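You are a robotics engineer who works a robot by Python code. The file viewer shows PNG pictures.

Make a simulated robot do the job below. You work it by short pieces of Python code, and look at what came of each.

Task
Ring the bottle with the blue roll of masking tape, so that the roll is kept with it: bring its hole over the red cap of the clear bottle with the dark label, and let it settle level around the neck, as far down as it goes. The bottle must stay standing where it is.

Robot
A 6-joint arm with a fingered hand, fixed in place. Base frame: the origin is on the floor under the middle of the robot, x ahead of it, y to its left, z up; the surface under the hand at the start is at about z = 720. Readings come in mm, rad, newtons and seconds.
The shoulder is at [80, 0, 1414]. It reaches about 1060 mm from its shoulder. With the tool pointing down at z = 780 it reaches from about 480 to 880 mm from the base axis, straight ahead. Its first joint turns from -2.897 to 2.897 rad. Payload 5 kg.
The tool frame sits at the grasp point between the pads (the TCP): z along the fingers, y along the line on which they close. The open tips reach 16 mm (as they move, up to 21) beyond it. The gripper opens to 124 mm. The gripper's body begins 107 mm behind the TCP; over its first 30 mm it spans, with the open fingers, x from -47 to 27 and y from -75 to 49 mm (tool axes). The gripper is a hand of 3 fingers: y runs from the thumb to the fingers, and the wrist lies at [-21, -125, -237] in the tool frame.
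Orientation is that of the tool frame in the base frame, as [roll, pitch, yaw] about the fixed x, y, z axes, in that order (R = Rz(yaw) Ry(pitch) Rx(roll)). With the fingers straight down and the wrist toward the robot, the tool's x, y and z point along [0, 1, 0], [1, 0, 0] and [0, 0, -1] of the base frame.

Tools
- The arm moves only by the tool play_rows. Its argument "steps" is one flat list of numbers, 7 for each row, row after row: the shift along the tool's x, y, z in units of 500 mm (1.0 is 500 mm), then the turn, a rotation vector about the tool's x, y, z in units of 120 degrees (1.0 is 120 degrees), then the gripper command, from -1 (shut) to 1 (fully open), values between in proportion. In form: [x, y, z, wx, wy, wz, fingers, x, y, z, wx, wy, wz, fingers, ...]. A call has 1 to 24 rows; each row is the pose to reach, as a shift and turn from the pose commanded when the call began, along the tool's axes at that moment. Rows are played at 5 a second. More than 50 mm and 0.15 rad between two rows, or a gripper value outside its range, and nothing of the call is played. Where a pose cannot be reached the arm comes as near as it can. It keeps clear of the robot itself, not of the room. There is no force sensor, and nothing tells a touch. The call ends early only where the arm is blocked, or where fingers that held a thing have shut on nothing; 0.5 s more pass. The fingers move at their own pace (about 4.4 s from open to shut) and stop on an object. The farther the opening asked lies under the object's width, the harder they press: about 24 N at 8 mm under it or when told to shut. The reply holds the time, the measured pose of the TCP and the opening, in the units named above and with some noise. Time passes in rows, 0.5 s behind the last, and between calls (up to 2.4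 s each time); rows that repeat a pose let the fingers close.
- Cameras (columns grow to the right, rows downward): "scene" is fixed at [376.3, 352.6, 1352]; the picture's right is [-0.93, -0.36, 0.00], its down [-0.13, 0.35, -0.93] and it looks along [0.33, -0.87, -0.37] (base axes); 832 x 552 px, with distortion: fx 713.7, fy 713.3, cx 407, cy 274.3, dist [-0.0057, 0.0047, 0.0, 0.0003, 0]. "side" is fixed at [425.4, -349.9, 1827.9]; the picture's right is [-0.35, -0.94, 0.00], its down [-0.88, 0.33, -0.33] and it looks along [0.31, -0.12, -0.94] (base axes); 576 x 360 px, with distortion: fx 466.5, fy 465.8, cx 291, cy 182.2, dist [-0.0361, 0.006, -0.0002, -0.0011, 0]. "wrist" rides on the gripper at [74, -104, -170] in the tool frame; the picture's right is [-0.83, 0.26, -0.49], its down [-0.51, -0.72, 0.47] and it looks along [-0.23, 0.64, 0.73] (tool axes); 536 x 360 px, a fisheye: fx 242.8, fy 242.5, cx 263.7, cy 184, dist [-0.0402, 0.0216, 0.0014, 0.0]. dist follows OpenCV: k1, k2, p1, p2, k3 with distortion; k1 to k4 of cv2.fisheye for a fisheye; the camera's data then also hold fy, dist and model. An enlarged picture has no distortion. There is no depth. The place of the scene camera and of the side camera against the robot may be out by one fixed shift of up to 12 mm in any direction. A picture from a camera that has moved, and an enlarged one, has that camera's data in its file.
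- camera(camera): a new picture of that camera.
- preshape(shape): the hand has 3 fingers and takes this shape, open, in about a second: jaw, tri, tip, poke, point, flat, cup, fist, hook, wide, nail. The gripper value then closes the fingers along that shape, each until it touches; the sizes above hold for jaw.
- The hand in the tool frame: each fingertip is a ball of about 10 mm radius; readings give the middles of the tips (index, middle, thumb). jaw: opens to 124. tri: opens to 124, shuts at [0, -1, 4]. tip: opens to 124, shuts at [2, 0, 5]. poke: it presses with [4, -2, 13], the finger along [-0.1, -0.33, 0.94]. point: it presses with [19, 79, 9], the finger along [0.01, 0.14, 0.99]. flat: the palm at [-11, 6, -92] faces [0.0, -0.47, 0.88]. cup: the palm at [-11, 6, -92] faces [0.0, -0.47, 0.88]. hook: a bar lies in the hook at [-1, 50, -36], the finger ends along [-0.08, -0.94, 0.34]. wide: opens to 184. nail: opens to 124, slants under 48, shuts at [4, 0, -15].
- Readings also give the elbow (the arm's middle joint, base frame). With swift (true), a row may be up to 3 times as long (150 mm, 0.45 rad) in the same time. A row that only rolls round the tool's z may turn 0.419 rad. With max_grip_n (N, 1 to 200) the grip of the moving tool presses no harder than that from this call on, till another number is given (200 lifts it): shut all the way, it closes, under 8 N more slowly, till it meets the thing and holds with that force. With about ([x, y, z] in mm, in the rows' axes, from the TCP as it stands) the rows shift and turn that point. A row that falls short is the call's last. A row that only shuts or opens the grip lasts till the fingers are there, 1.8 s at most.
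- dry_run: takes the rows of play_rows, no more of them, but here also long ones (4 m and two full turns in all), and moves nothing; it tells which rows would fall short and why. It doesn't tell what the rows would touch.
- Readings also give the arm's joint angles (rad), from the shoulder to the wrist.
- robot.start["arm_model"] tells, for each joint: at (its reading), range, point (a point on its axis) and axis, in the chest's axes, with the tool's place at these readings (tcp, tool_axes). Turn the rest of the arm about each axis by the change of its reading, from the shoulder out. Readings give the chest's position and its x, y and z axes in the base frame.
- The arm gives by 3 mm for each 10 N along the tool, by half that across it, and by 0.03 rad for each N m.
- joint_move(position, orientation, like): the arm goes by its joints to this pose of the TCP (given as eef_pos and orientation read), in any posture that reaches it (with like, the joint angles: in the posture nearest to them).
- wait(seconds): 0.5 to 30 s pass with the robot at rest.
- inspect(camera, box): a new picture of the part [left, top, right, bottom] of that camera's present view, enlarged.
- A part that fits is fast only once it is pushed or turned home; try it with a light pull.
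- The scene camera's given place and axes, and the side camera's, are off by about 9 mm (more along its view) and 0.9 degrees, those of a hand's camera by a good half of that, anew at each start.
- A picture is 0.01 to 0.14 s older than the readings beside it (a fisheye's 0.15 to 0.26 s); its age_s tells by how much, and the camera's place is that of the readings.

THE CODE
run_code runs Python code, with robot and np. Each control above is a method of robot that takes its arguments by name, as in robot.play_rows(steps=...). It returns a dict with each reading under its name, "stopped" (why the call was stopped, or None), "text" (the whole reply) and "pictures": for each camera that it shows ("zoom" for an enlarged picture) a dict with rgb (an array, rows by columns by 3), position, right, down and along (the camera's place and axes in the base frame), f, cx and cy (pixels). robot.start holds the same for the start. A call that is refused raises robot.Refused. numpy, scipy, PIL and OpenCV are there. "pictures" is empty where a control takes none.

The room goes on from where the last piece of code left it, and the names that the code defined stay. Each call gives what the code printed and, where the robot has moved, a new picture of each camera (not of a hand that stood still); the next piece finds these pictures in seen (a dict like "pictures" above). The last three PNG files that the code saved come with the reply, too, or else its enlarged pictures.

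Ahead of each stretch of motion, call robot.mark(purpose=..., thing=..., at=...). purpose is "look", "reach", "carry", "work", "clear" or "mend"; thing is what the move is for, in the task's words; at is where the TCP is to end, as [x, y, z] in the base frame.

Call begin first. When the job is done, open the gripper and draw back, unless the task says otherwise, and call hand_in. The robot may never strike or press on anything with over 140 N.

Request:
begin()

```text
The code runs in /workdir/runs/start0.
time_s: 0.0
eef_pos: [398.0, -629.5, 1204.0]
orientation: [-3.141, 0.001, 1.569]
opening: 123.7
shape: jaw
fingertips: [[9.5, 71.4, 3.8], [-16.6, 72.4, 5.4], [-0.2, -71.9, 1.2]]
joint angles: [1.283, 1.018, 0.0, 1.264, 0.677, -1.972, -0.911]
elbow: [187.1, -361.8, 1228.3]
chest position: [-0.2, -0.2, 1416.7]
chest axes: [[1.0, 0.0, 0.0], [0.0, 1.0, 0.0001], [0.0, -0.0001, 1.0]]
at 0 s; pictures: scene, wrist, side
```

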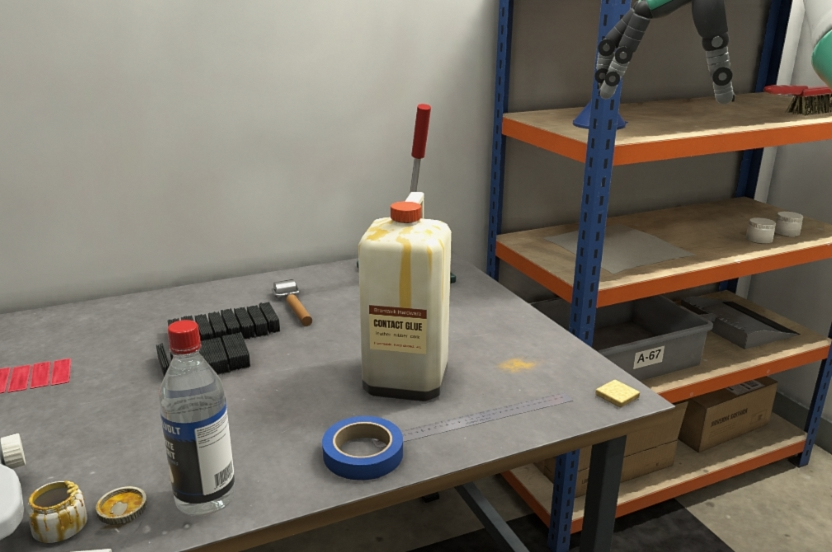

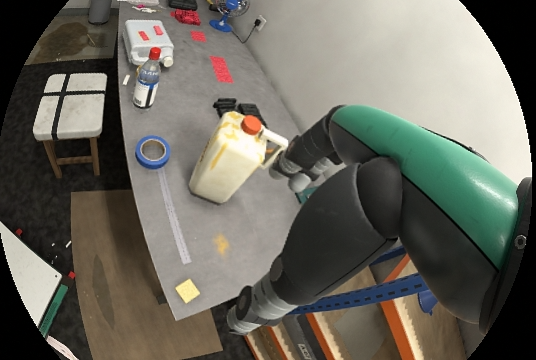

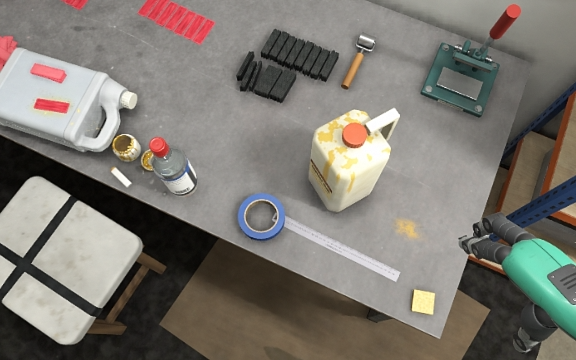

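```python
print(robot.start.keys())
for k,v in robot.start.items():
    if k!='pictures': print(k, v)
for k,v in robot.start['pictures'].items():
    print(k, {a:b for a,b in v.items() if a!='rgb'})
r1=robot.inspect(camera='scene', box=[300,390,430,500])
r2=robot.inspect(camera='scene', box=[110,305,290,530])
r3=robot.inspect(camera='side', box=[220,180,305,255])
for r in (r1,r2,r3):
    print({a:(b if a!='rgb' else b.shape) for a,b in r['pictures']['zoom'].items()})
```

```text
dict_keys(['stopped', 'text', 'time_s', 'eef_pos', 'orientation', 'opening', 'shape', 'fingertips', 'joint angles', 'elbow', 'chest position', 'chest axes', 'pictures', 'arm_model'])
stopped None
text time_s: 0.0
eef_pos: [398.0, -629.5, 1204.0]
orientation: [-3.141, 0.001, 1.569]
opening: 123.7
shape: jaw
fingertips: [[9.5, 71.4, 3.8], [-16.6, 72.4, 5.4], [-0.2, -71.9, 1.2]]
joint angles: [1.283, 1.018, 0.0, 1.264, 0.677, -1.972, -0.911]
elbow: [187.1, -361.8, 1228.3]
chest position: [-0.2, -0.2, 1416.7]
chest axes: [[1.0, 0.0, 0.0], [0.0, 1.0, 0.0001], [0.0, -0.0001, 1.0]]
time_s 0.0
eef_pos [398.0, -629.5, 1204.0]
orientation [-3.141, 0.001, 1.569]
opening 123.7
shape jaw
fingertips [[9.5, 71.4, 3.8], [-16.6, 72.4, 5.4], [-0.2, -71.9, 1.2]]
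joint angles [1.283, 1.018, 0.0, 1.264, 0.677, -1.972, -0.911]
elbow [187.1, -361.8, 1228.3]
chest position [-0.2, -0.2, 1416.7]
chest axes [[1.0, 0.0, 0.0], [0.0, 1.0, 0.0001], [0.0, -0.0001, 1.0]]
arm_model {'at': [1.28299, 1.01665, 0.0, 1.26362, 0.67754, -1.97222, -0.91124], 'range': [[-2.86234, 2.86234], [-1.15192, 2.16421], [0.0, 0.0], [0.03491, 2.56563], [-2.86234, 2.86234], [-2.00713, 0.95993], [-3.00197, 3.00197]], 'point': [[80.0, 0.1, 103.9], [80.0, 0.1, -2.8], [110.1, -101.4, -68.3], [186.1, -358.3, -187.5], [218.8, -468.7, -140.8], [272.7, -650.7, 22.2], [314.8, -650.7, -33.7]], 'axis': [[0.0, -0.0001, -1.0], [-0.9589, -0.2838, 0.0], [0.0, 0.0, 0.0], [-0.9589, -0.2838, 0.0], [0.2154, -0.7275, 0.6515], [-0.6311, -0.6128, -0.4756], [0.6018, 0.0, -0.7986]], 'slides': [False, False, False, False, False, False, False], 'tcp': [397.5, -629.4, -215.3], 'tool_axes': [[0.0, 1.0, 0.0], [1.0, 0.0, 0.0], [0.0, 0.0, -1.0]]}
scene {'position': array([ 376.3,  352.6, 1352. ]), 'right': array([-0.9332, -0.3594,  0.    ]), 'down': array([-0.1347,  0.3498, -0.9271]), 'along': array([ 0.3332, -0.8651, -0.3748]), 'f': 713.7, 'cx': 407.0, 'cy': 274.3, 'fy': 713.3, 'dist': array([-0.0057,  0.0047,  0.    ,  0.0003,  0.    ]), 'model': 'radial', 'age_s': 0.101}
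wrist {'position': array([ 294.5, -556. , 1372.4]), 'right': array([ 0.2624, -0.8303,  0.4917]), 'down': array([-0.7226, -0.5067, -0.4701]), 'along': array([ 0.6395, -0.232 , -0.7329]), 'f': 242.8, 'cx': 263.7, 'cy': 184.0, 'fy': 242.5, 'dist': array([-0.0402,  0.0216,  0.0014,  0.    ]), 'model': 'fisheye', 'age_s': 0.234}
side {'position': array([ 425.4, -349.9, 1827.9]), 'right': array([-0.3496, -0.9369,  0.    ]), 'down': array([-0.8842,  0.3299, -0.3307]), 'along': array([ 0.3098, -0.1156, -0.9437]), 'f': 466.5, 'cx': 291.0, 'cy': 182.2, 'fy': 465.8, 'dist': array([-0.0361,  0.006 , -0.0002, -0.0011,  0.    ]), 'model': 'radial', 'age_s': 0.091}
{'position': array([ 376.3,  352.6, 1352. ]), 'right': array([-0.9332, -0.3594,  0.    ]), 'down': array([-0.1347,  0.3498, -0.9271]), 'along': array([ 0.3332, -0.8651, -0.3748]), 'f': 3564.1, 'cx': 625.7, 'cy': -578.1, 'age_s': 0.101, 'rgb': (550, 832, 3)}
{'position': array([ 376.3,  352.6, 1352. ]), 'right': array([-0.9332, -0.3594,  0.    ]), 'down': array([-0.1347,  0.3498, -0.9271]), 'along': array([ 0.3332, -0.8651, -0.3748]), 'f': 1741.6, 'cx': 921.7, 'cy': -75.1, 'age_s': 0.101, 'rgb': (550, 832, 3)}
{'position': array([ 425.4, -349.9, 1827.9]), 'right': array([-0.3496, -0.9369,  0.    ]), 'down': array([-0.8842,  0.3299, -0.3307]), 'along': array([ 0.3098, -0.1156, -0.9437]), 'f': 2223.0, 'cx': 423.8, 'cy': 10.2, 'age_s': 0.091, 'rgb': (358, 576, 3)}
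at 0 s; pictures: 002_zoom.png, 003_zoom.png, 004_zoom.png
```

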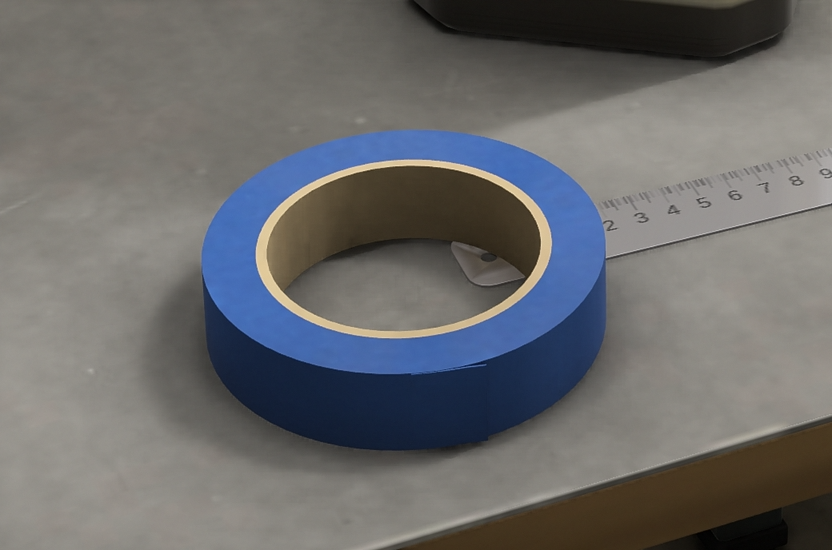

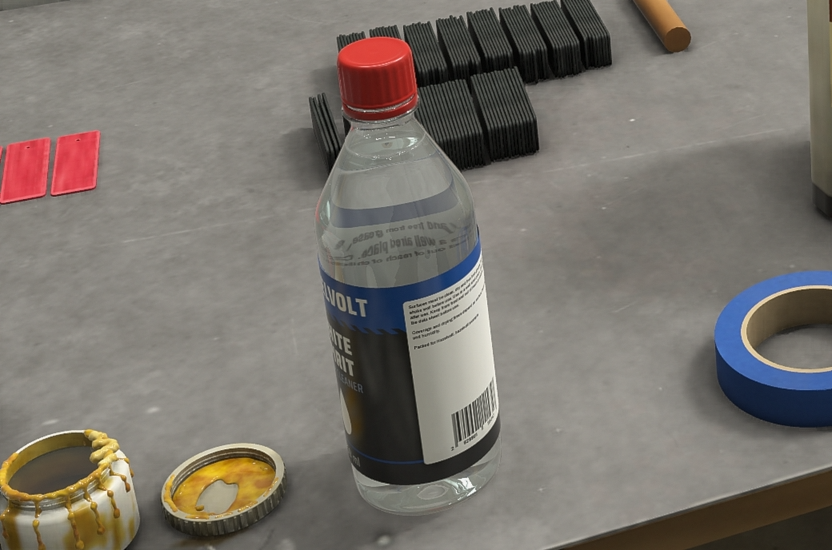

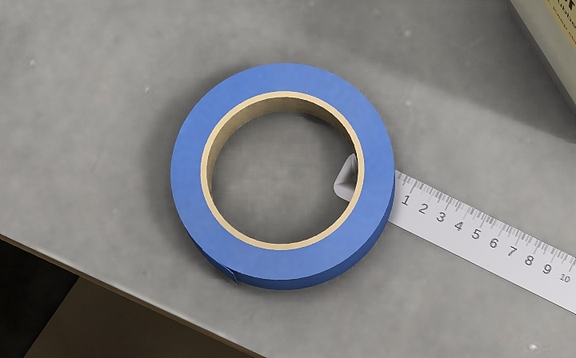

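```python
import cv2
from PIL import Image
Z={}
Z['sc_roll']=r1['pictures']['zoom'];Z['sc_bot']=r2['pictures']['zoom'];Z['si_roll']=r3['pictures']['zoom']
Z['si_bot']=robot.inspect(camera='side', box=[120,125,230,205])['pictures']['zoom']
Z['wr_roll']=robot.inspect(camera='wrist', box=[120,125,190,180])['pictures']['zoom']
Z['wr_bot']=robot.inspect(camera='wrist', box=[110,40,190,115])['pictures']['zoom']
for k in ('si_bot','wr_roll','wr_bot'):
    print({a:(b if a!='rgb' else b.shape) for a,b in Z[k].items()})
```

```text
{'position': array([ 425.4, -349.9, 1827.9]), 'right': array([-0.3496, -0.9369,  0.    ]), 'down': array([-0.8842,  0.3299, -0.3307]), 'along': array([ 0.3098, -0.1156, -0.9437]), 'f': 2077.9, 'cx': 806.2, 'cy': 256.1, 'age_s': 0.091, 'rgb': (358, 576, 3)}
{'position': array([ 294.5, -556. , 1372.4]), 'right': array([ 0.2624, -0.8303,  0.4917]), 'down': array([-0.7226, -0.5067, -0.4701]), 'along': array([ 0.6395, -0.232 , -0.7329]), 'f': 1388.2, 'cx': 972.6, 'cy': 479.8, 'age_s': 0.234, 'rgb': (536, 536, 3)}
{'position': array([ 294.5, -556. , 1372.4]), 'right': array([ 0.2624, -0.8303,  0.4917]), 'down': array([-0.7226, -0.5067, -0.4701]), 'along': array([ 0.6395, -0.232 , -0.7329]), 'f': 950.8, 'cx': 844.8, 'cy': 808.7, 'age_s': 0.234, 'rgb': (536, 536, 3)}
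at 0 s; pictures: 005_zoom.png, 006_zoom.png, 007_zoom.png
```

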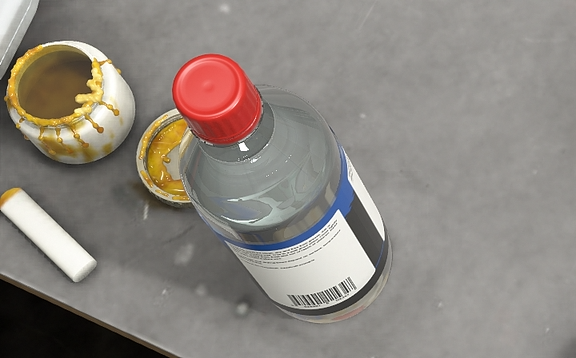

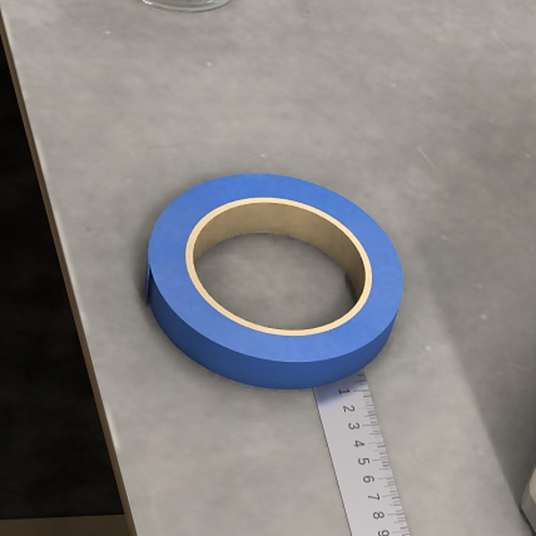

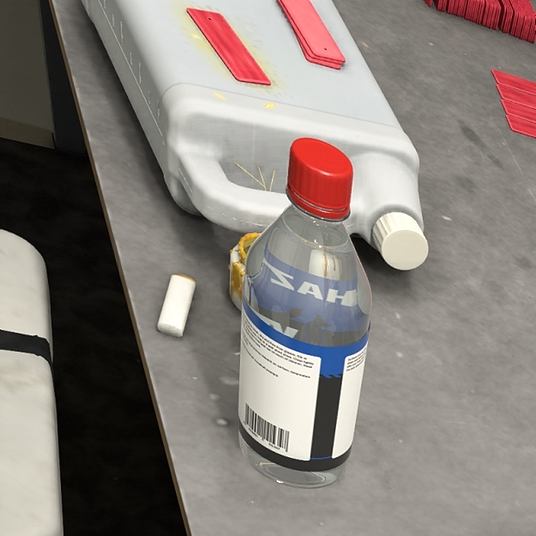

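```python
from scipy.optimize import least_squares
from scipy.spatial.transform import Rotation as Rot
np.set_printoptions(precision=3,suppress=True)
def ray(c,u,v):
    x=(u-c['cx'])/c['f']; y=(v-c['cy'])/c.get('fy',c['f'])
    if 'dist' in c:
        p=np.array([[[u,v]]],float);K=np.array([[c['f'],0,c['cx']],[0,c['fy'],c['cy']],[0,0,1]])
        if c['model']=='fisheye': x,y=cv2.fisheye.undistortPoints(p,K,np.array(c['dist'],float))[0,0]
        else: x,y=cv2.undistortPoints(p,K,np.array(c['dist'],float))[0,0]
    d=c['right']*x+c['down']*y+c['along']
    return np.array(c['position'],float),d/np.linalg.norm(d)
def proj(c,P):
    P=np.atleast_2d(P)-c['position']
    X=np.stack([P@c['right'],P@c['down'],P@c['along']],1)
    if 'dist' in c:
        K=np.array([[c['f'],0,c['cx']],[0,c['fy'],c['cy']],[0,0,1]])
        if c['model']=='fisheye': return cv2.fisheye.projectPoints(X[None],np.zeros(3),np.zeros(3),K,np.array(c['dist'],float))[0][0]
        return cv2.projectPoints(X,np.zeros(3),np.zeros(3),K,np.array(c['dist'],float))[0][:,0]
    return np.stack([c['cx']+c['f']*X[:,0]/X[:,2],c['cy']+c['f']*X[:,1]/X[:,2]],1)
def tri(obs):
    A=np.zeros((3,3));b=np.zeros(3);R=[ray(*o) for o in obs]
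    for p,d in R:
        M=np.eye(3)-np.outer(d,d);A+=M;b+=M@p
    X=np.linalg.solve(A,b)
    return X,[np.linalg.norm(np.cross(X-p,d)) for p,d in R]
def onz(c,u,v,z):
    p,d=ray(c,u,v);return p+d*(z-p[2])/d[2]
rollobs=[(Z['sc_roll'],404,248),(Z['si_roll'],282.5,170.5),(Z['wr_roll'],278,265)]
capobs=[(Z['sc_bot'],375,52),(Z['si_bot'],209,86),(Z['wr_bot'],321,158)]
import itertools
for ob in (rollobs,capobs):
    print(tri(ob))
    for pr in itertools.combinations(ob,2): print('  ',tri(pr))
```

```text
(array([ 716.009, -383.644,  776.058]), [np.float64(10.193744429678784), np.float64(1.6451375655613074), np.float64(11.267981949911121)])
   (array([ 719.818, -383.75 ,  781.658]), [np.float64(4.314239221314129), np.float64(4.314239221314065)])
   (array([ 715.104, -382.527,  776.587]), [np.float64(10.693941206680543), np.float64(10.693941206680455)])
   (array([ 718.959, -381.781,  757.36 ]), [np.float64(4.915450500161536), np.float64(4.915450500161482)])
(array([ 865.937, -231.43 ,  989.711]), [np.float64(8.759822558089578), np.float64(2.767951975976722), np.float64(9.583203711724567)])
   (array([ 868.367, -232.94 ,  994.569]), [np.float64(4.004409921817493), np.float64(4.004409921817554)])
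   (array([ 864.748, -229.341,  990.253]), [np.float64(9.003260021960603), np.float64(9.003260021960292)])
   (array([ 868.945, -229.096,  979.305]), [np.float64(4.708742861300667), np.float64(4.708742861300778)])
at 0 s; pictures: none, as the robot has not moved
```

```python
Z['sc_hand']=robot.inspect(camera='scene', box=[570,0,770,130])['pictures']['zoom']
Z['si_hand']=robot.inspect(camera='side', box=[440,195,576,360])['pictures']['zoom']
Z['wr_hand']=robot.inspect(camera='wrist', box=[200,110,420,350])['pictures']['zoom']
def pose(r):
    return np.array(r['eef_pos'],float),Rot.from_euler('xyz',r['orientation']).as_matrix()
p0,R0=pose(robot.start)
tips0=p0+np.array(robot.start['fingertips'])@R0.T
print(tips0)
for k in ('sc_hand','si_hand','wr_hand'):
    c=Z[k];im=c['rgb'].copy();uv=proj(c,tips0);print(k,uv)
    s=1 if k=='sc_hand' else 2
    im=cv2.resize(im,None,fx=s,fy=s,interpolation=cv2.INTER_CUBIC)
    for P,q in zip(tips0,uv):
        rr=10*c['f']/((P-c['position'])@c['along'])
        cv2.circle(im,(int(q[0]*s),int(q[1]*s)),int(rr*s),(255,0,0),1)
    Image.fromarray(im).save(k+'.png')
```

```text
[[ 469.415 -620.132 1200.148]
 [ 470.367 -646.235 1198.574]
 [ 326.099 -629.572 1202.843]]
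sc_hand [[160.46  469.505]
 [166.228 461.91 ]
 [656.134 483.659]]
si_hand [[307.951  96.197]
 [342.427  81.483]
 [435.416 311.447]]
wr_hand [[167.694 124.   ]
 [197.843 143.919]
 [113.102 364.762]]
at 0 s; pictures: sc_hand.png, si_hand.png, wr_hand.png
```

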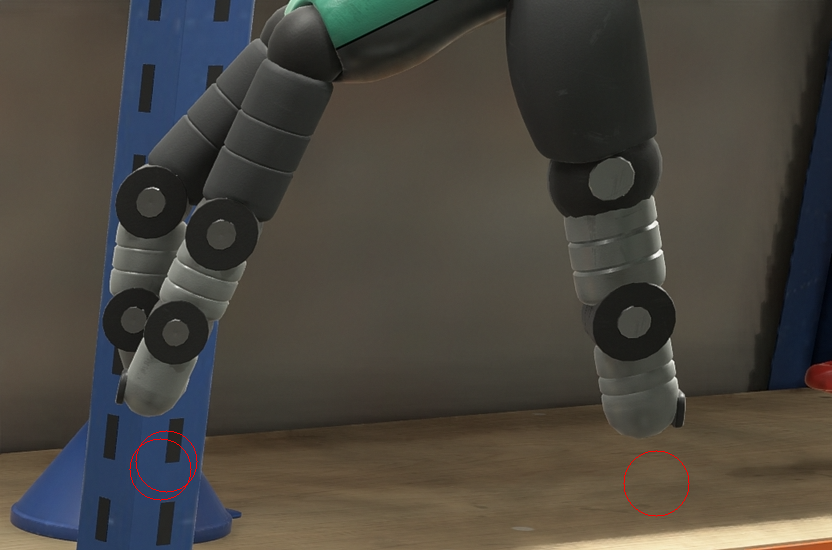

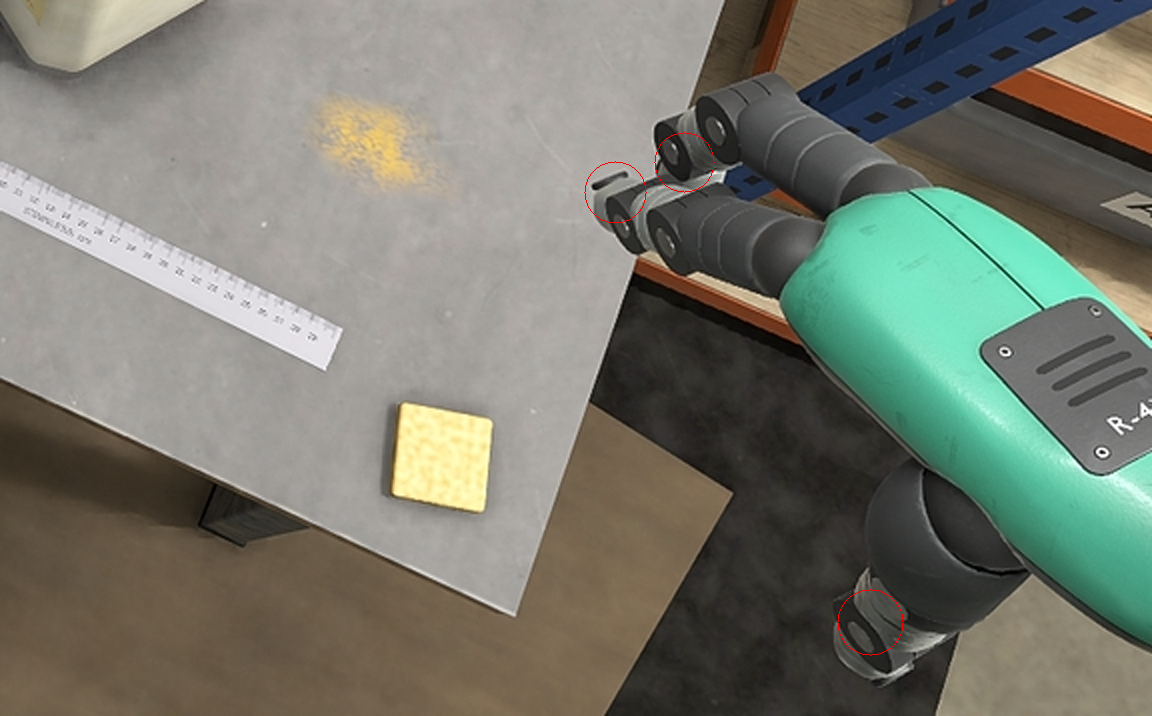

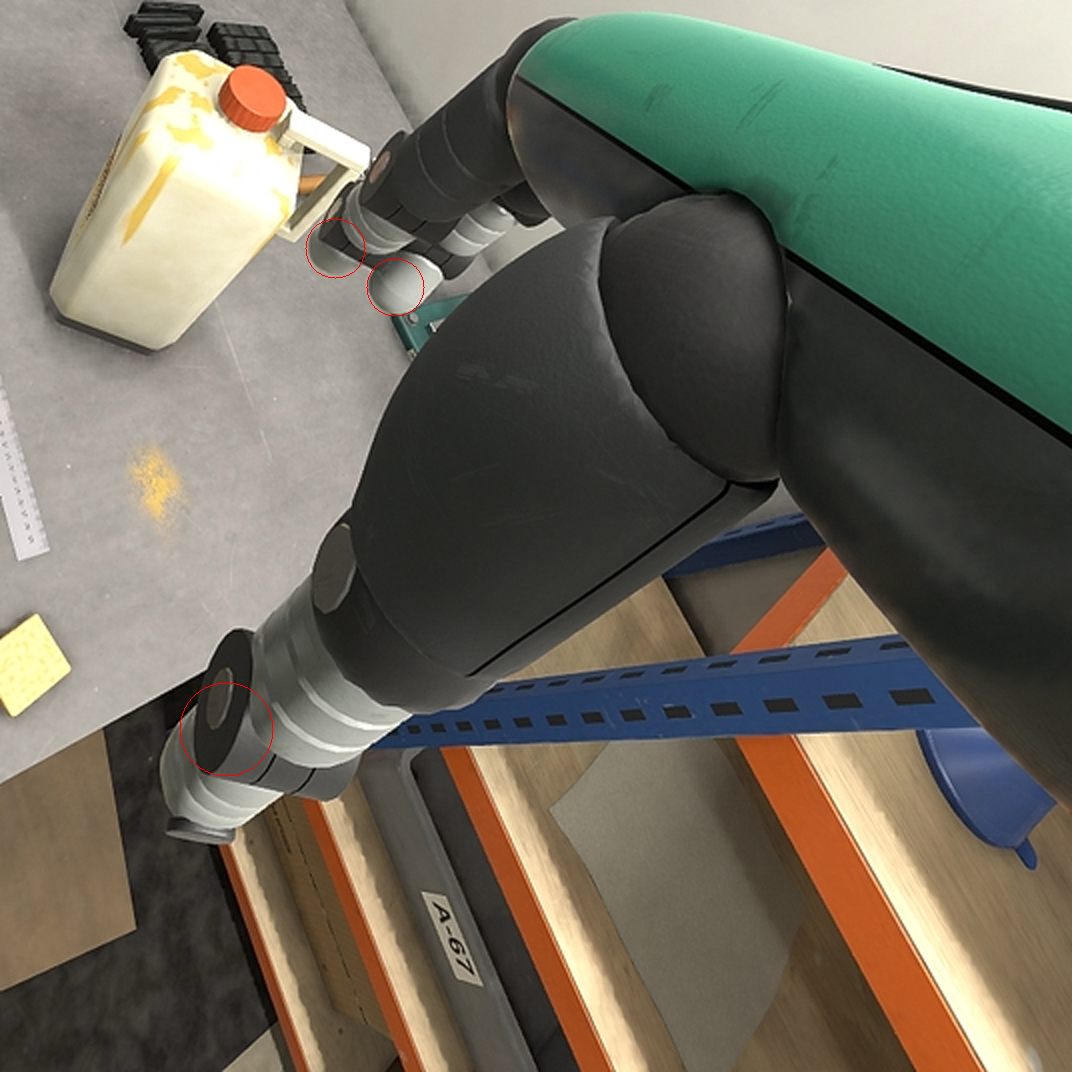

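```python
Z['sc_cor']=robot.inspect(camera='scene', box=[520,345,690,450])['pictures']['zoom']
Z['si_cor']=robot.inspect(camera='side', box=[360,255,480,345])['pictures']['zoom']
Z['wr_cor']=robot.inspect(camera='wrist', box=[145,245,225,330])['pictures']['zoom']
```

```text
at 0 s; pictures: 011_zoom.png, 012_zoom.png, 013_zoom.png
```

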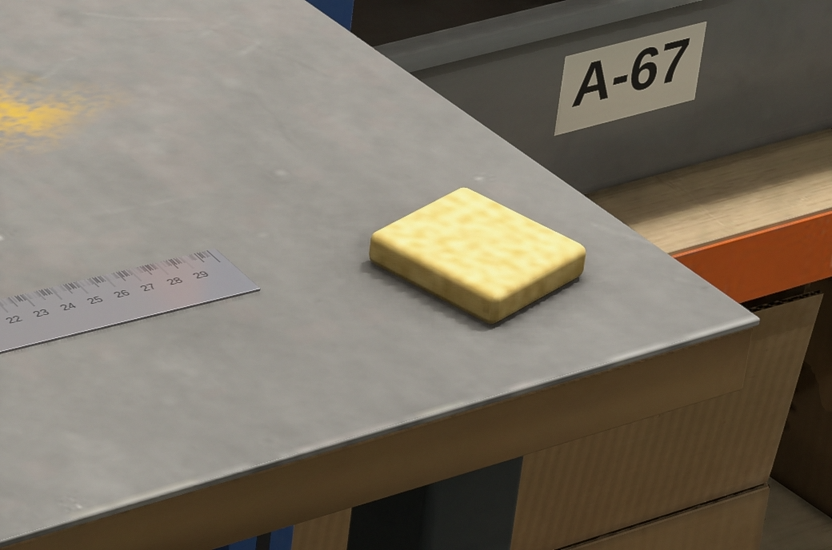

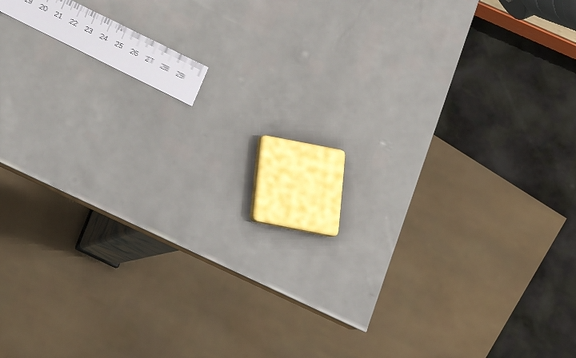

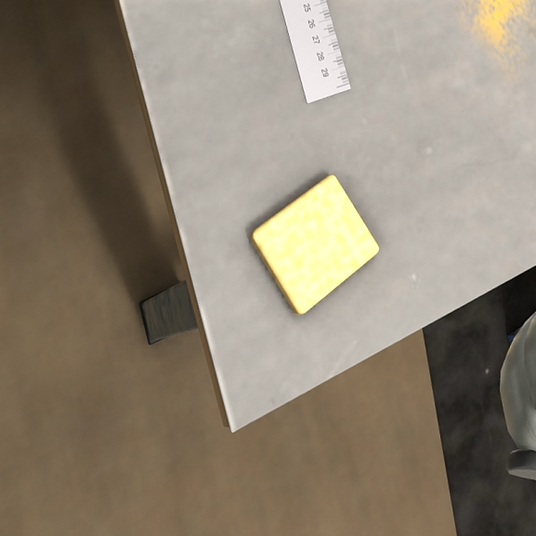

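```python
Z['sc_jug']=robot.inspect(camera='scene', box=[250,180,480,340])['pictures']['zoom']
Z['si_jug']=robot.inspect(camera='side', box=[270,85,450,220])['pictures']['zoom']
Z['wr_jug']=robot.inspect(camera='wrist', box=[180,90,300,210])['pictures']['zoom']
```

```text
at 0 s; pictures: 014_zoom.png, 015_zoom.png, 016_zoom.png
```

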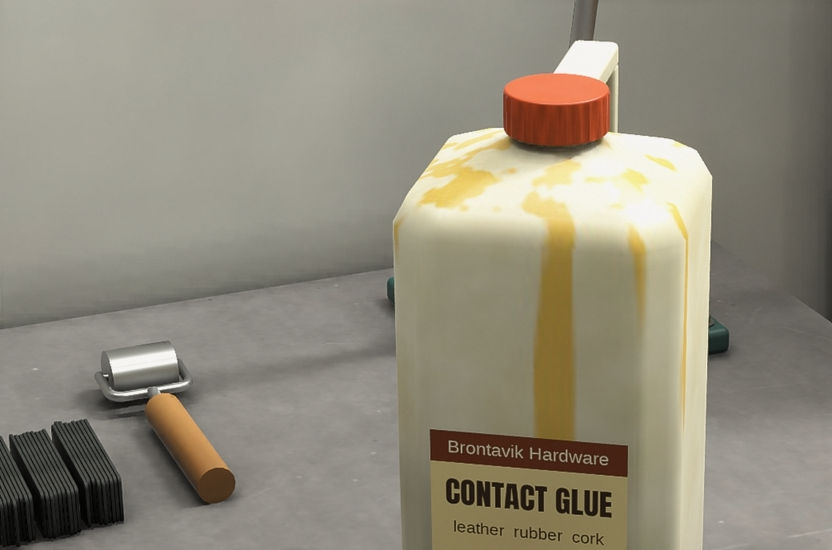

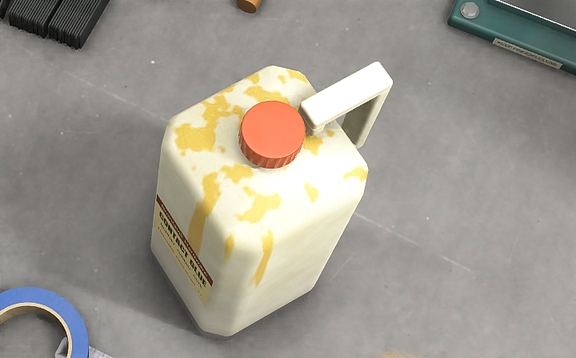

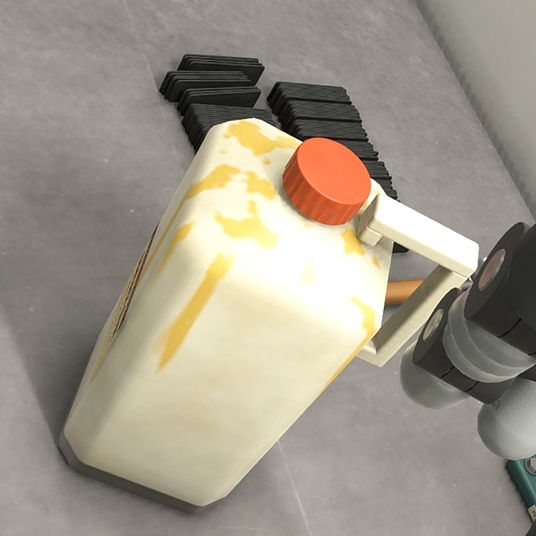

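```python
Z['sc_red']=robot.inspect(camera='scene', box=[0,330,140,420])['pictures']['zoom']
Z['si_red']=robot.inspect(camera='side', box=[130,0,230,62])['pictures']['zoom']
Z['wr_red']=robot.inspect(camera='wrist', box=[195,45,250,100])['pictures']['zoom']
```

```text
at 0 s; pictures: 017_zoom.png, 018_zoom.png, 019_zoom.png
```

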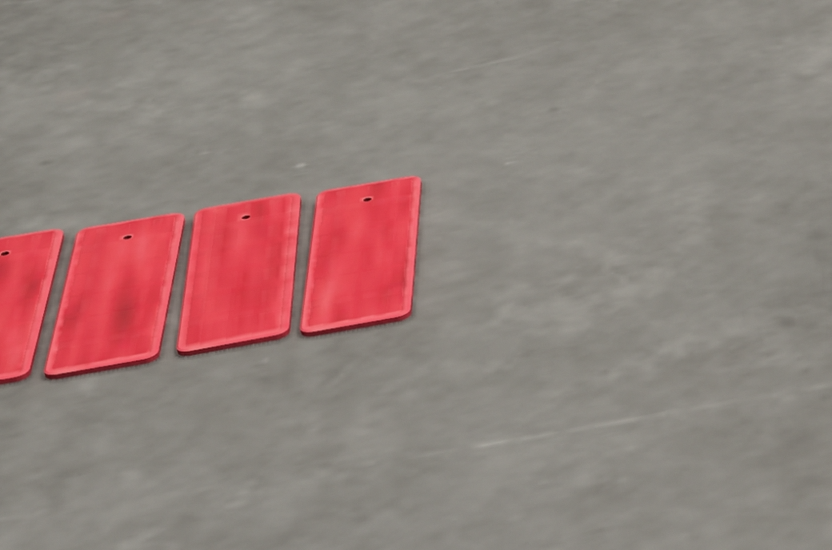

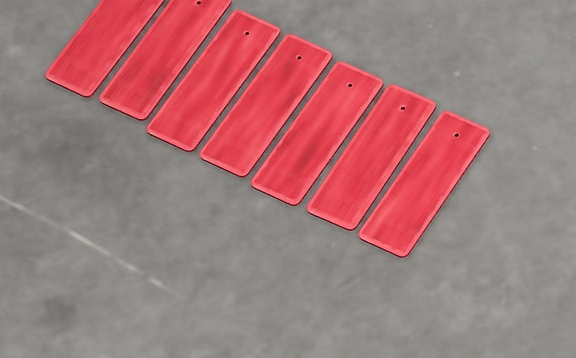

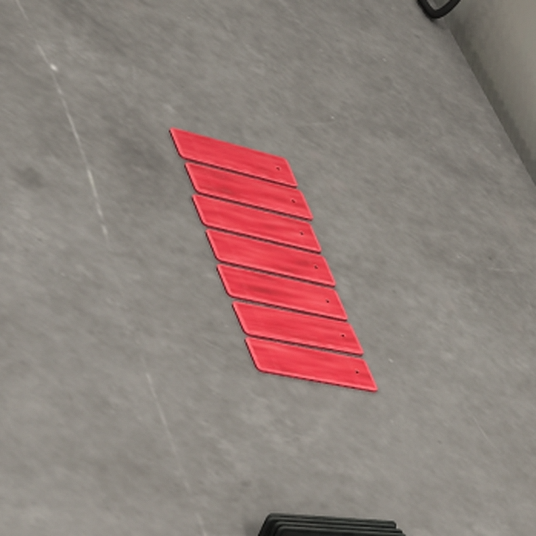

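```python
for k in Z:
    Z[k]['cam']={'sc':'scene','si':'side','wr':'wrist'}[k[:2]]
    Z[k]['tool']=(p0,R0); Z[k]['pid']=0
OBS={
'roll':[('sc_roll',404,246.5),('si_roll',282.5,170.5),('wr_roll',278,263)],
'cap':[('sc_bot',375,52),('si_bot',209,86),('wr_bot',321,158)],
'T_corner':[('sc_cor',759,319),('si_cor',367,330),('wr_cor',233,431.5)],
'T_rul1':[('sc_cor',260,289),('si_cor',193,106),('wr_cor',308,102.5)],
'T_rul2':[('sc_cor',216,250),('si_cor',208.5,67.5),('wr_cor',351,89)],
'T_sp1':[('sc_cor',480,179),('si_cor',382,144),('wr_cor',413,277)],
'T_sp2':[('sc_cor',280,173),('si_cor',305,54),('wr_cor',428,150)],
'jugcap':[('sc_jug',556,88),('si_jug',273,129),('wr_jug',333,171)],
'hole1':[('sc_red',367.5,199.5),('si_red',456.5,135),('wr_red',357,372.5)],
'hole3':[('sc_red',127.5,237.5),('si_red',350,85.5),('wr_red',327,301)],
'T_sp3':[('sc_red',300,165),('si_red',457,73.5),('wr_red',390,361)],
'handle':[('sc_jug',216,485),('si_jug',247,7)],
'th_d':[('sc_hand',633,321),('wr_hand',110,349),('si_hand',430,318.5)],
'th_p':[('sc_hand',611,178),('wr_hand',166.5,284)],
'ix_p':[('sc_hand',221,234),('wr_jug',491,270),('si_hand',333,120.5)],
'ix_d':[('sc_hand',175,332),('wr_jug',432,325),('si_hand',310,114)],
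'mi_p':[('sc_hand',151,202),('si_hand',357,64)],
'mi_d':[('sc_hand',133,320),('si_hand',335,75.5)],
'F_ix':[('sc_hand',153,386),('wr_jug',435,373),('si_hand',307,100)],
'F_mi':[('wr_jug',512,425)],
'F_th':[('sc_hand',637,401),('wr_hand',103.5,387),('si_hand',436,322)],
}
KNOWN={'F_ix':tips0[0],'F_mi':tips0[1],'F_th':tips0[2]}
SIG={'F_ix':3,'F_mi':3,'F_th':3,'handle':3,'cap':2,'roll':2}
CAMS=['scene','side','wrist']
def corr(c,cp,pp=None):
    i=CAMS.index(c['cam']);dt=cp[6*i:6*i+3];dr=cp[6*i+3:6*i+6]
    if c['cam']=='wrist':
        R=c['tool'][1];dt=R@dt;dr=R@dr
        if pp is not None:
            q=pp[6*c['pid']:6*c['pid']+6];dt=dt+q[:3];dr=dr+q[3:]
    M=Rot.from_rotvec(dr).as_matrix()
    d=dict(c);d['position']=c['position']+dt
    for a in ('right','down','along'): d[a]=M@c[a]
    return d
def bundle():
    names=list(OBS);npose=max(Z[k]['pid'] for k in Z)+1
    X0=[KNOWN[n] if n in KNOWN else tri([(Z[k],u,v) for k,u,v in OBS[n]])[0] for n in names]
    x0=np.concatenate([np.zeros(18),[750],np.zeros(6*npose),np.ravel(X0)])
    used={k for n in names for k,u,v in OBS[n]}
    def res(x,show=False):
        cp=x[:18];zt=x[18];pp=x[19:19+6*npose];X=x[19+6*npose:].reshape(-1,3);r=[]
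        C={k:corr(Z[k],cp,pp) for k in used}
        for n,P in zip(names,X):
            e=[(proj(C[k],P)[0]-[u,v]) for k,u,v in OBS[n]]
            r+=list(np.ravel(e)/SIG.get(n,1))
            if show: print(n,P.round(1),np.round(np.ravel(e),1), (P-KNOWN[n]).round(1) if n in KNOWN else '')
            if n in KNOWN: r+=list((P-KNOWN[n])/1.5)
            if n.startswith('T_'): r.append((P[2]-zt)/0.7)
        for i,(st,sr) in enumerate([(9,.012),(9,.012),(4,.007)]):
            r+=list(cp[6*i:6*i+3]/st)+list(cp[6*i+3:6*i+6]/sr)
        r+=list((pp.reshape(-1,6)/[.5,.5,.5,.002,.002,.002]).ravel())
        return np.array(r)
    s=least_squares(res,x0,x_scale='jac',loss='soft_l1',f_scale=2)
    res(s.x,True)
    cov=np.linalg.inv(s.jac.T@s.jac);sd=np.sqrt(np.diag(cov))
    print('cams',s.x[:18].reshape(3,6),'table',s.x[18],sd[18],'sd first pts',sd[19+6*npose:25+6*npose])
    return s.x[:18],s.x[19:19+6*npose],s.x[18],dict(zip(names,s.x[19+6*npose:].reshape(-1,3)))
CP,PP,ZT,PTS=bundle()
for n in ['th_d','th_p','ix_p','ix_d','mi_p','mi_d','F_ix','F_mi','F_th']: print(n,R0.T@(PTS[n]-p0))
```

```text
roll [ 724.3 -383.5  747.3] [-0.3 -0.6 -1.6  0.8  0.6  1.5] 
cap [ 877.  -230.   967.9] [-0.8 -0.3  0.1  1.4  1.2 -0.3] 
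T_corner [ 319.3 -671.2  719.9] [-0.4 -0.6 -0.4  1.1  0.1  0.2] 
T_rul1 [ 470.8 -629.9  720.8] [-0.3  0.1 -0.4 -0.5 -0.2  1.2] 
T_rul2 [ 488.1 -648.5  720.7] [-0.2  0.2  0.4 -0.1 -0.3  0.2] 
T_sp1 [ 411.3 -726.6  720.5] [-0.1  0.1  0.5 -0.1 -0.4 -0.2] 
T_sp2 [ 475.7 -706.3  720.4] [ 0.4  0.1 -0.3 -0.4  0.2 -0.2] 
jugcap [ 741.2 -595.2 1022.4] [ 0.4  0.5 -0.3  0.1  0.7 -0.5] 
hole1 [1319.1 -431.1  722.3] [-0.1 -0.   0.4  0.  -0.3 -0.2] 
hole3 [1366.3 -389.   722.6] [-0.1 -0.1  0.   0.  -0.1  0.2] 
T_sp3 [1356.5 -442.1  720.4] [ 0.2  0.3 -0.1 -0.2  0.3 -0.6] 
handle [ 988.4 -709.9  731.5] [ 0.6  0.2 -0.7 -0.9] 
th_d [ 332.1 -616.  1228.1] [ 0.5  0.2 -0.1 -0.4  0.3 -0.5] 
th_p [ 344.6 -610.2 1268.5] [-0. -0. -0.  0.] 
ix_p [ 451.7 -607.  1249.6] [-0.3 -0.4  0.1  0.3 -0.5  0.5] 
ix_d [ 462.2 -609.5 1219.8] [ 0.4 -0.1 -0.3  0.   0.1 -1.4] 
mi_p [ 476.2 -633.6 1255.8] [-0.5 -0.1  0.4  0.9] 
mi_d [ 478.  -634.9 1219.6] [ 0.1  0.  -0.1 -0.2] 
F_ix [ 468.9 -620.6 1201.1] [-2.2  1.2 -0.7 -0.6  3.6  2.4] [-0.5 -0.4  1. ]
F_mi [ 470.5 -645.9 1198.6] [0.2 0.2] [ 0.1  0.3 -0. ]
F_th [ 325.7 -629.2 1203. ] [ 4.2  1.4  2.7 -3.8 -0.6 -1.6] [-0.4  0.4  0.1]
cams [[ -5.403  13.288 -10.284   0.011   0.004  -0.002]
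 [  6.416  -4.679   0.035   0.004   0.006   0.005]
 [ -3.16    8.153   7.755   0.001  -0.002   0.002]] table 720.4564473765397 4.312183177495423 sd first pts [3.213 3.274 4.161 4.461 3.972 2.853]
th_d [ 13.33  -65.971 -24.035]
th_p [ 19.111 -53.433 -64.504]
ix_p [ 22.555  53.681 -45.605]
ix_d [ 20.117  64.129 -15.808]
mi_p [ -4.03   78.193 -51.825]
mi_d [ -5.236  79.957 -15.685]
F_ix [ 9.067 70.87   2.824]
F_mi [-16.313  72.524   5.423]
F_th [  0.188 -72.334   1.076]
at 0 s; pictures: none, as the robot has not moved
```

```python
def C(k): return corr(Z[k],CP,PP)
def circ(c,r,z,n=120):
    t=np.linspace(0,2*np.pi,n);return np.stack([c[0]+r*np.cos(t),c[1]+r*np.sin(t),np.full(n,z)],1)
def draw(k,curves,s=1,name=None):
    c=C(k);im=cv2.resize(c['rgb'],None,fx=s,fy=s,interpolation=cv2.INTER_CUBIC).copy()
    for cv in curves:
        uv=(proj(c,cv)+.5)*s-.5
        cv2.polylines(im,[np.round(uv*16).astype(np.int32)],False,(0,255,0),1,cv2.LINE_AA,4)
    Image.fromarray(im).save((name or k)+'.png')
rc=PTS['roll'];bc=PTS['cap']
c=C('sc_roll')
for u,v in [(202,258),(606,245),(267,256),(541,243),(400,374),(410,129)]:
    print(np.linalg.norm(onz(c,u,v,rc[2])[:2]-rc[:2]))
def prof(k,u,v):
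    p,d=ray(C(k),u,v);t=((bc[:2]-p[:2])@d[:2])/(d[:2]@d[:2]);P=p+t*d;return np.linalg.norm(P[:2]-bc[:2]).round(1),P[2].round(1)
for uv in [(338,60),(412,52),(342,105),(418,98),(350,128),(414,118),(333,170),(446,158),(318,205),(468,185),(316,230),(476,215),(319,265),(481,250),(347,450),(501,430)]:
    print(uv,prof('sc_bot',*uv))
print('jug base',[onz(C('si_jug'),u,v,722).round() for u,v in [(152,258),(200,333),(228,338),(311,292)]],[onz(C('wr_jug'),u,v,722).round() for u,v in [(59,447),(70,469),(190,514),(222,500)]])
print('jug top',[onz(C('si_jug'),u,v,975).round() for u,v in [(168,120),(160,155),(215,255),(250,260),(362,200),(368,170),(305,75),(270,66)]])
draw('sc_roll',[circ(rc,57,rc[2]),circ(rc,38,rc[2]),circ(rc,57,721)])
draw('sc_bot',[circ(bc,17,968),circ(bc,19,942),circ(bc,38,885),circ(bc,41,865),circ(bc,41,730)],2)
draw('wr_bot',[circ(bc,17,968),circ(bc,19,942),circ(bc,38,885),circ(bc,41,865),circ(bc,41,730)],2)
```

```text
55.827063579004005
56.26077820752828
37.92691780695767
38.16802753788572
56.40054609465045
57.16922497938709
(338, 60) (np.float64(16.7), np.float64(966.5))
(412, 52) (np.float64(16.9), np.float64(965.1))
(342, 105) (np.float64(17.8), np.float64(942.7))
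(418, 98) (np.float64(17.0), np.float64(940.2))
(350, 128) (np.float64(15.7), np.float64(929.8))
(414, 118) (np.float64(14.0), np.float64(929.8))
(333, 170) (np.float64(26.1), np.float64(909.0))
(446, 158) (np.float64(26.5), np.float64(905.4))
(318, 205) (np.float64(35.2), np.float64(891.7))
(468, 185) (np.float64(35.4), np.float64(888.7))
(316, 230) (np.float64(37.9), np.float64(878.3))
(476, 215) (np.float64(37.6), np.float64(871.0))
(319, 265) (np.float64(39.0), np.float64(858.5))
(481, 250) (np.float64(38.1), np.float64(850.3))
(347, 450) (np.float64(39.6), np.float64(746.3))
(501, 430) (np.float64(37.7), np.float64(738.2))
jug base [array([ 772., -525.,  722.]), array([ 688., -541.,  722.]), array([ 674., -564.,  722.]), array([ 689., -654.,  722.])] [array([ 685., -543.,  722.]), array([ 673., -558.,  722.]), array([ 689., -650.,  722.]), array([ 713., -667.,  722.])]
jug top [array([ 794., -537.,  975.]), array([ 769., -521.,  975.]), array([ 681., -530.,  975.]), array([ 668., -553.,  975.]), array([ 683., -649.,  975.]), array([ 703., -664.,  975.]), array([ 793., -651.,  975.]), array([ 810., -628.,  975.])]
at 0 s; pictures: sc_roll.png, sc_bot.png, wr_bot.png
```

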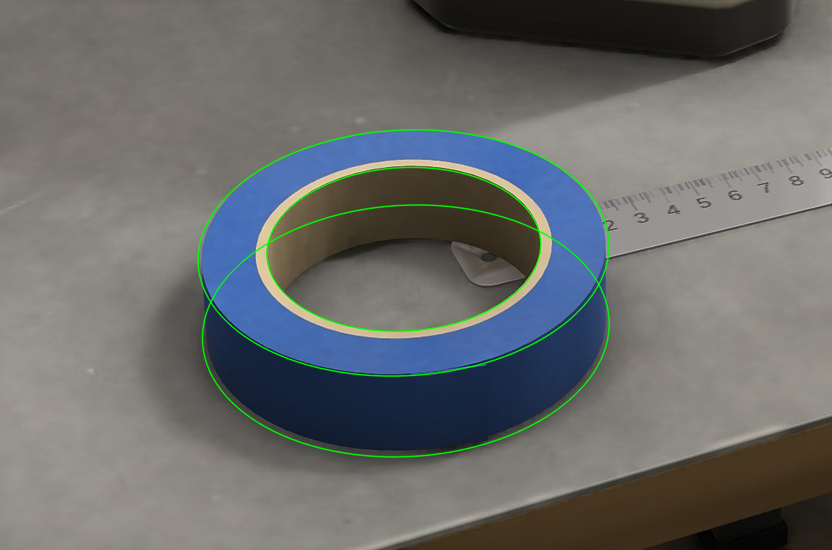

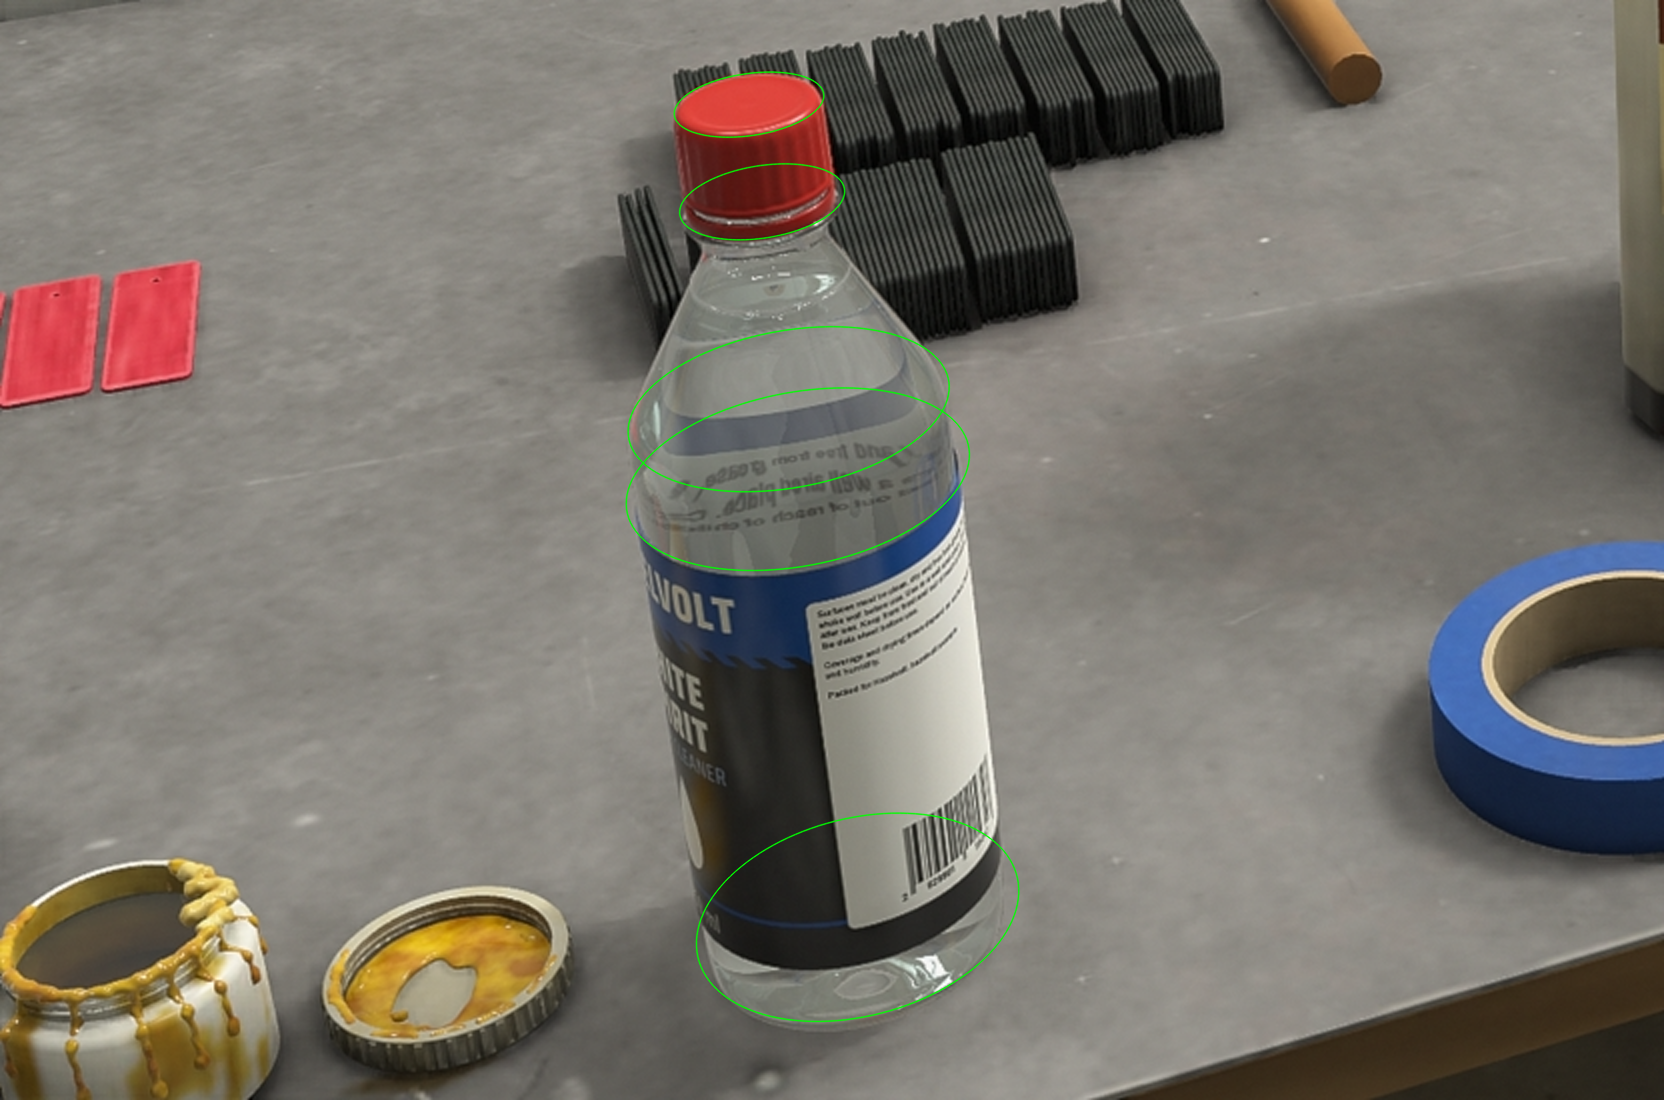

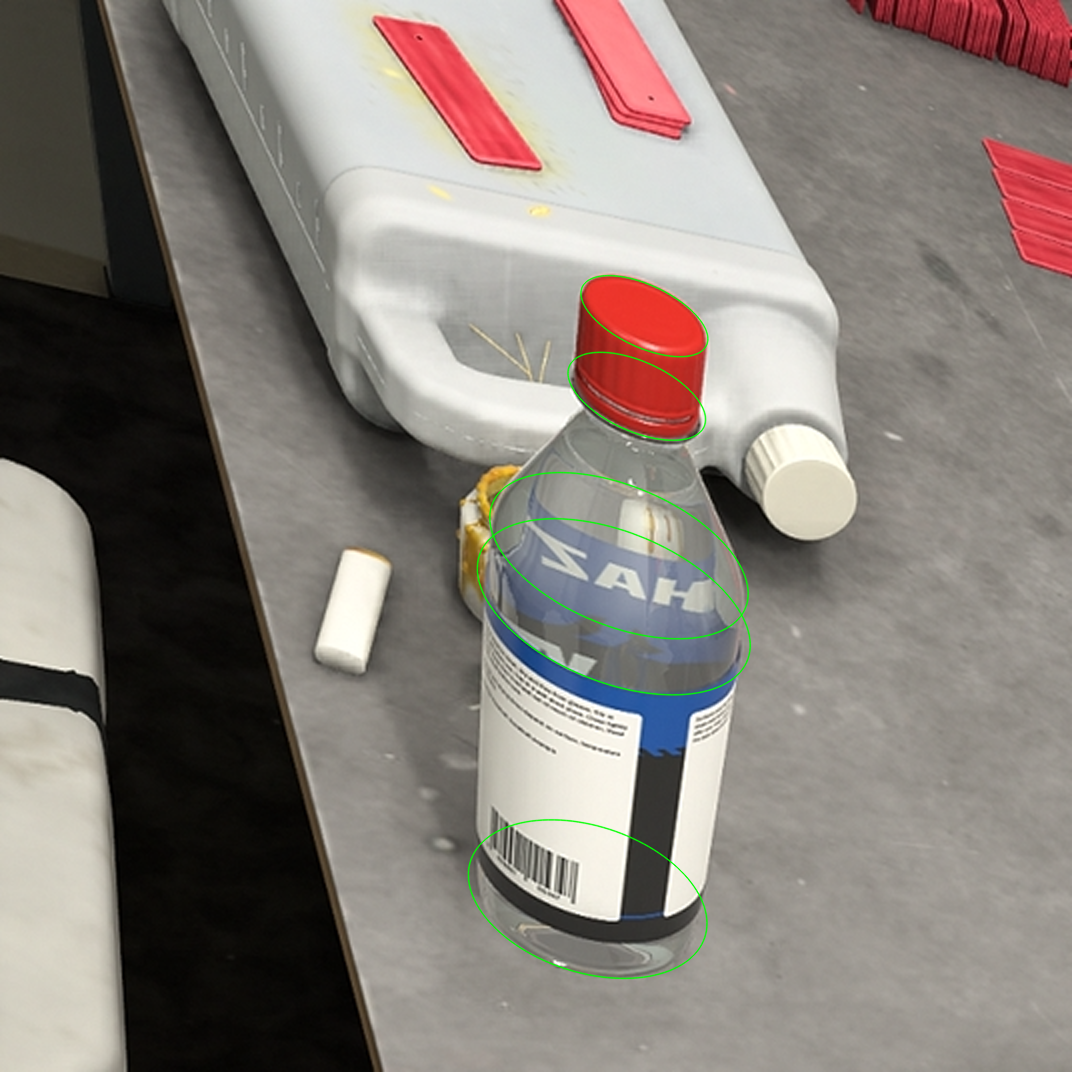

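```python
def Rdown(deg):
    a=np.radians(deg);y=np.array([np.cos(a),np.sin(a),0]);z=np.array([0,0,-1.]);return np.stack([np.cross(y,z),y,z],1)
def rows(pc,Rc,path):
    out=[]
    for p,R,g in path:
        out+=list(Rc.T@(np.array(p)-pc)/500)+list(Rot.from_matrix(Rc.T@R).as_rotvec()/np.radians(120))+[g]
    return [float(x) for x in out]
def ease(n,ramp=.3):
    t=(np.arange(n)+.5)/n;v=np.sin(np.clip(np.minimum(t,1-t)/ramp,0,1)*np.pi/2);return np.cumsum(v)/v.sum()
def bez(ctrl,s):
    from math import comb
    ctrl=np.array(ctrl,float);n=len(ctrl)-1;t=np.linspace(0,1,500)
    P=sum(comb(n,i)*((1-t)**(n-i)*t**i)[:,None]*ctrl[i] for i in range(n+1))
    L=np.r_[0,np.cumsum(np.linalg.norm(np.diff(P,axis=0),axis=1))]
    return np.stack([np.interp(s*L[-1],L,P[:,j]) for j in range(3)],1)
YAW=-22
pc=np.array([397.7,-629.4,1204.]);Rc=Rdown(0)
Rg=Rdown(YAW)
pg=np.array([rc[0],rc[1],741.])-Rg@[-1.8,0,0]
pa=pg+[0,0,65]
s=ease(18)
P=bez([pc,[520,-440,1130],[pa[0]-10,pa[1]+10,1000],pa],s)
path=[(p,Rdown(YAW*k),1) for p,k in zip(P,s)]
hand=np.array([[x,y,z] for x in (-47,31) for y,z in [(91,15),(91,-55),(50,-120),(-83,15),(-83,-130),(-170,-237),(-60,-237)]])
def boxd(Q,lo,hi): return np.linalg.norm(np.maximum(np.maximum(lo-Q,Q-hi),0),axis=1).min()
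prev=pc
for p,R,g in path:
    Q=p+hand@R.T
    print(p.round(),round(np.linalg.norm(p-prev)),round(boxd(Q,np.array([668,-720,720]),np.array([810,-521,1025]))),round(boxd(Q,np.array([838,-269,720]),np.array([916,-191,970]))));prev=p
print(robot.dry_run(steps=rows(pc,Rc,path+[(pg,Rg,1),(pg+[0,0,200],Rg,1),([877,-230,1020],Rg,1),([877,-230,885],Rg,1)]))['text'])
```

```text
[ 401. -624. 1202.] 6 239 522
[ 411. -610. 1196.] 18 228 504
[ 427. -588. 1186.] 29 209 476
[ 449. -561. 1172.] 37 183 441
[ 475. -533. 1155.] 42 153 400
[ 503. -506. 1135.] 44 124 357
[ 531. -481. 1114.] 44 91 315
[ 560. -459. 1090.] 44 56 274
[ 589. -440. 1064.] 44 30 234
[ 618. -423. 1035.] 44 33 196
[ 644. -408. 1004.] 44 45 165
[ 669. -397.  970.] 44 54 143
[ 690. -388.  933.] 44 61 128
[ 707. -383.  895.] 42 64 119
[ 717. -381.  859.] 37 64 117
[ 723. -381.  831.] 29 63 116
[ 725. -382.  812.] 18 62 116
[ 725. -382.  806.] 6 61 117
every row is in reach
fingertips at the last pose, as now bent (base frame): [[946.0, -248.0, 880.0], [938.0, -272.0, 879.0], [810.0, -203.0, 882.0]]
at 0 s; pictures: scene, wrist, side
```

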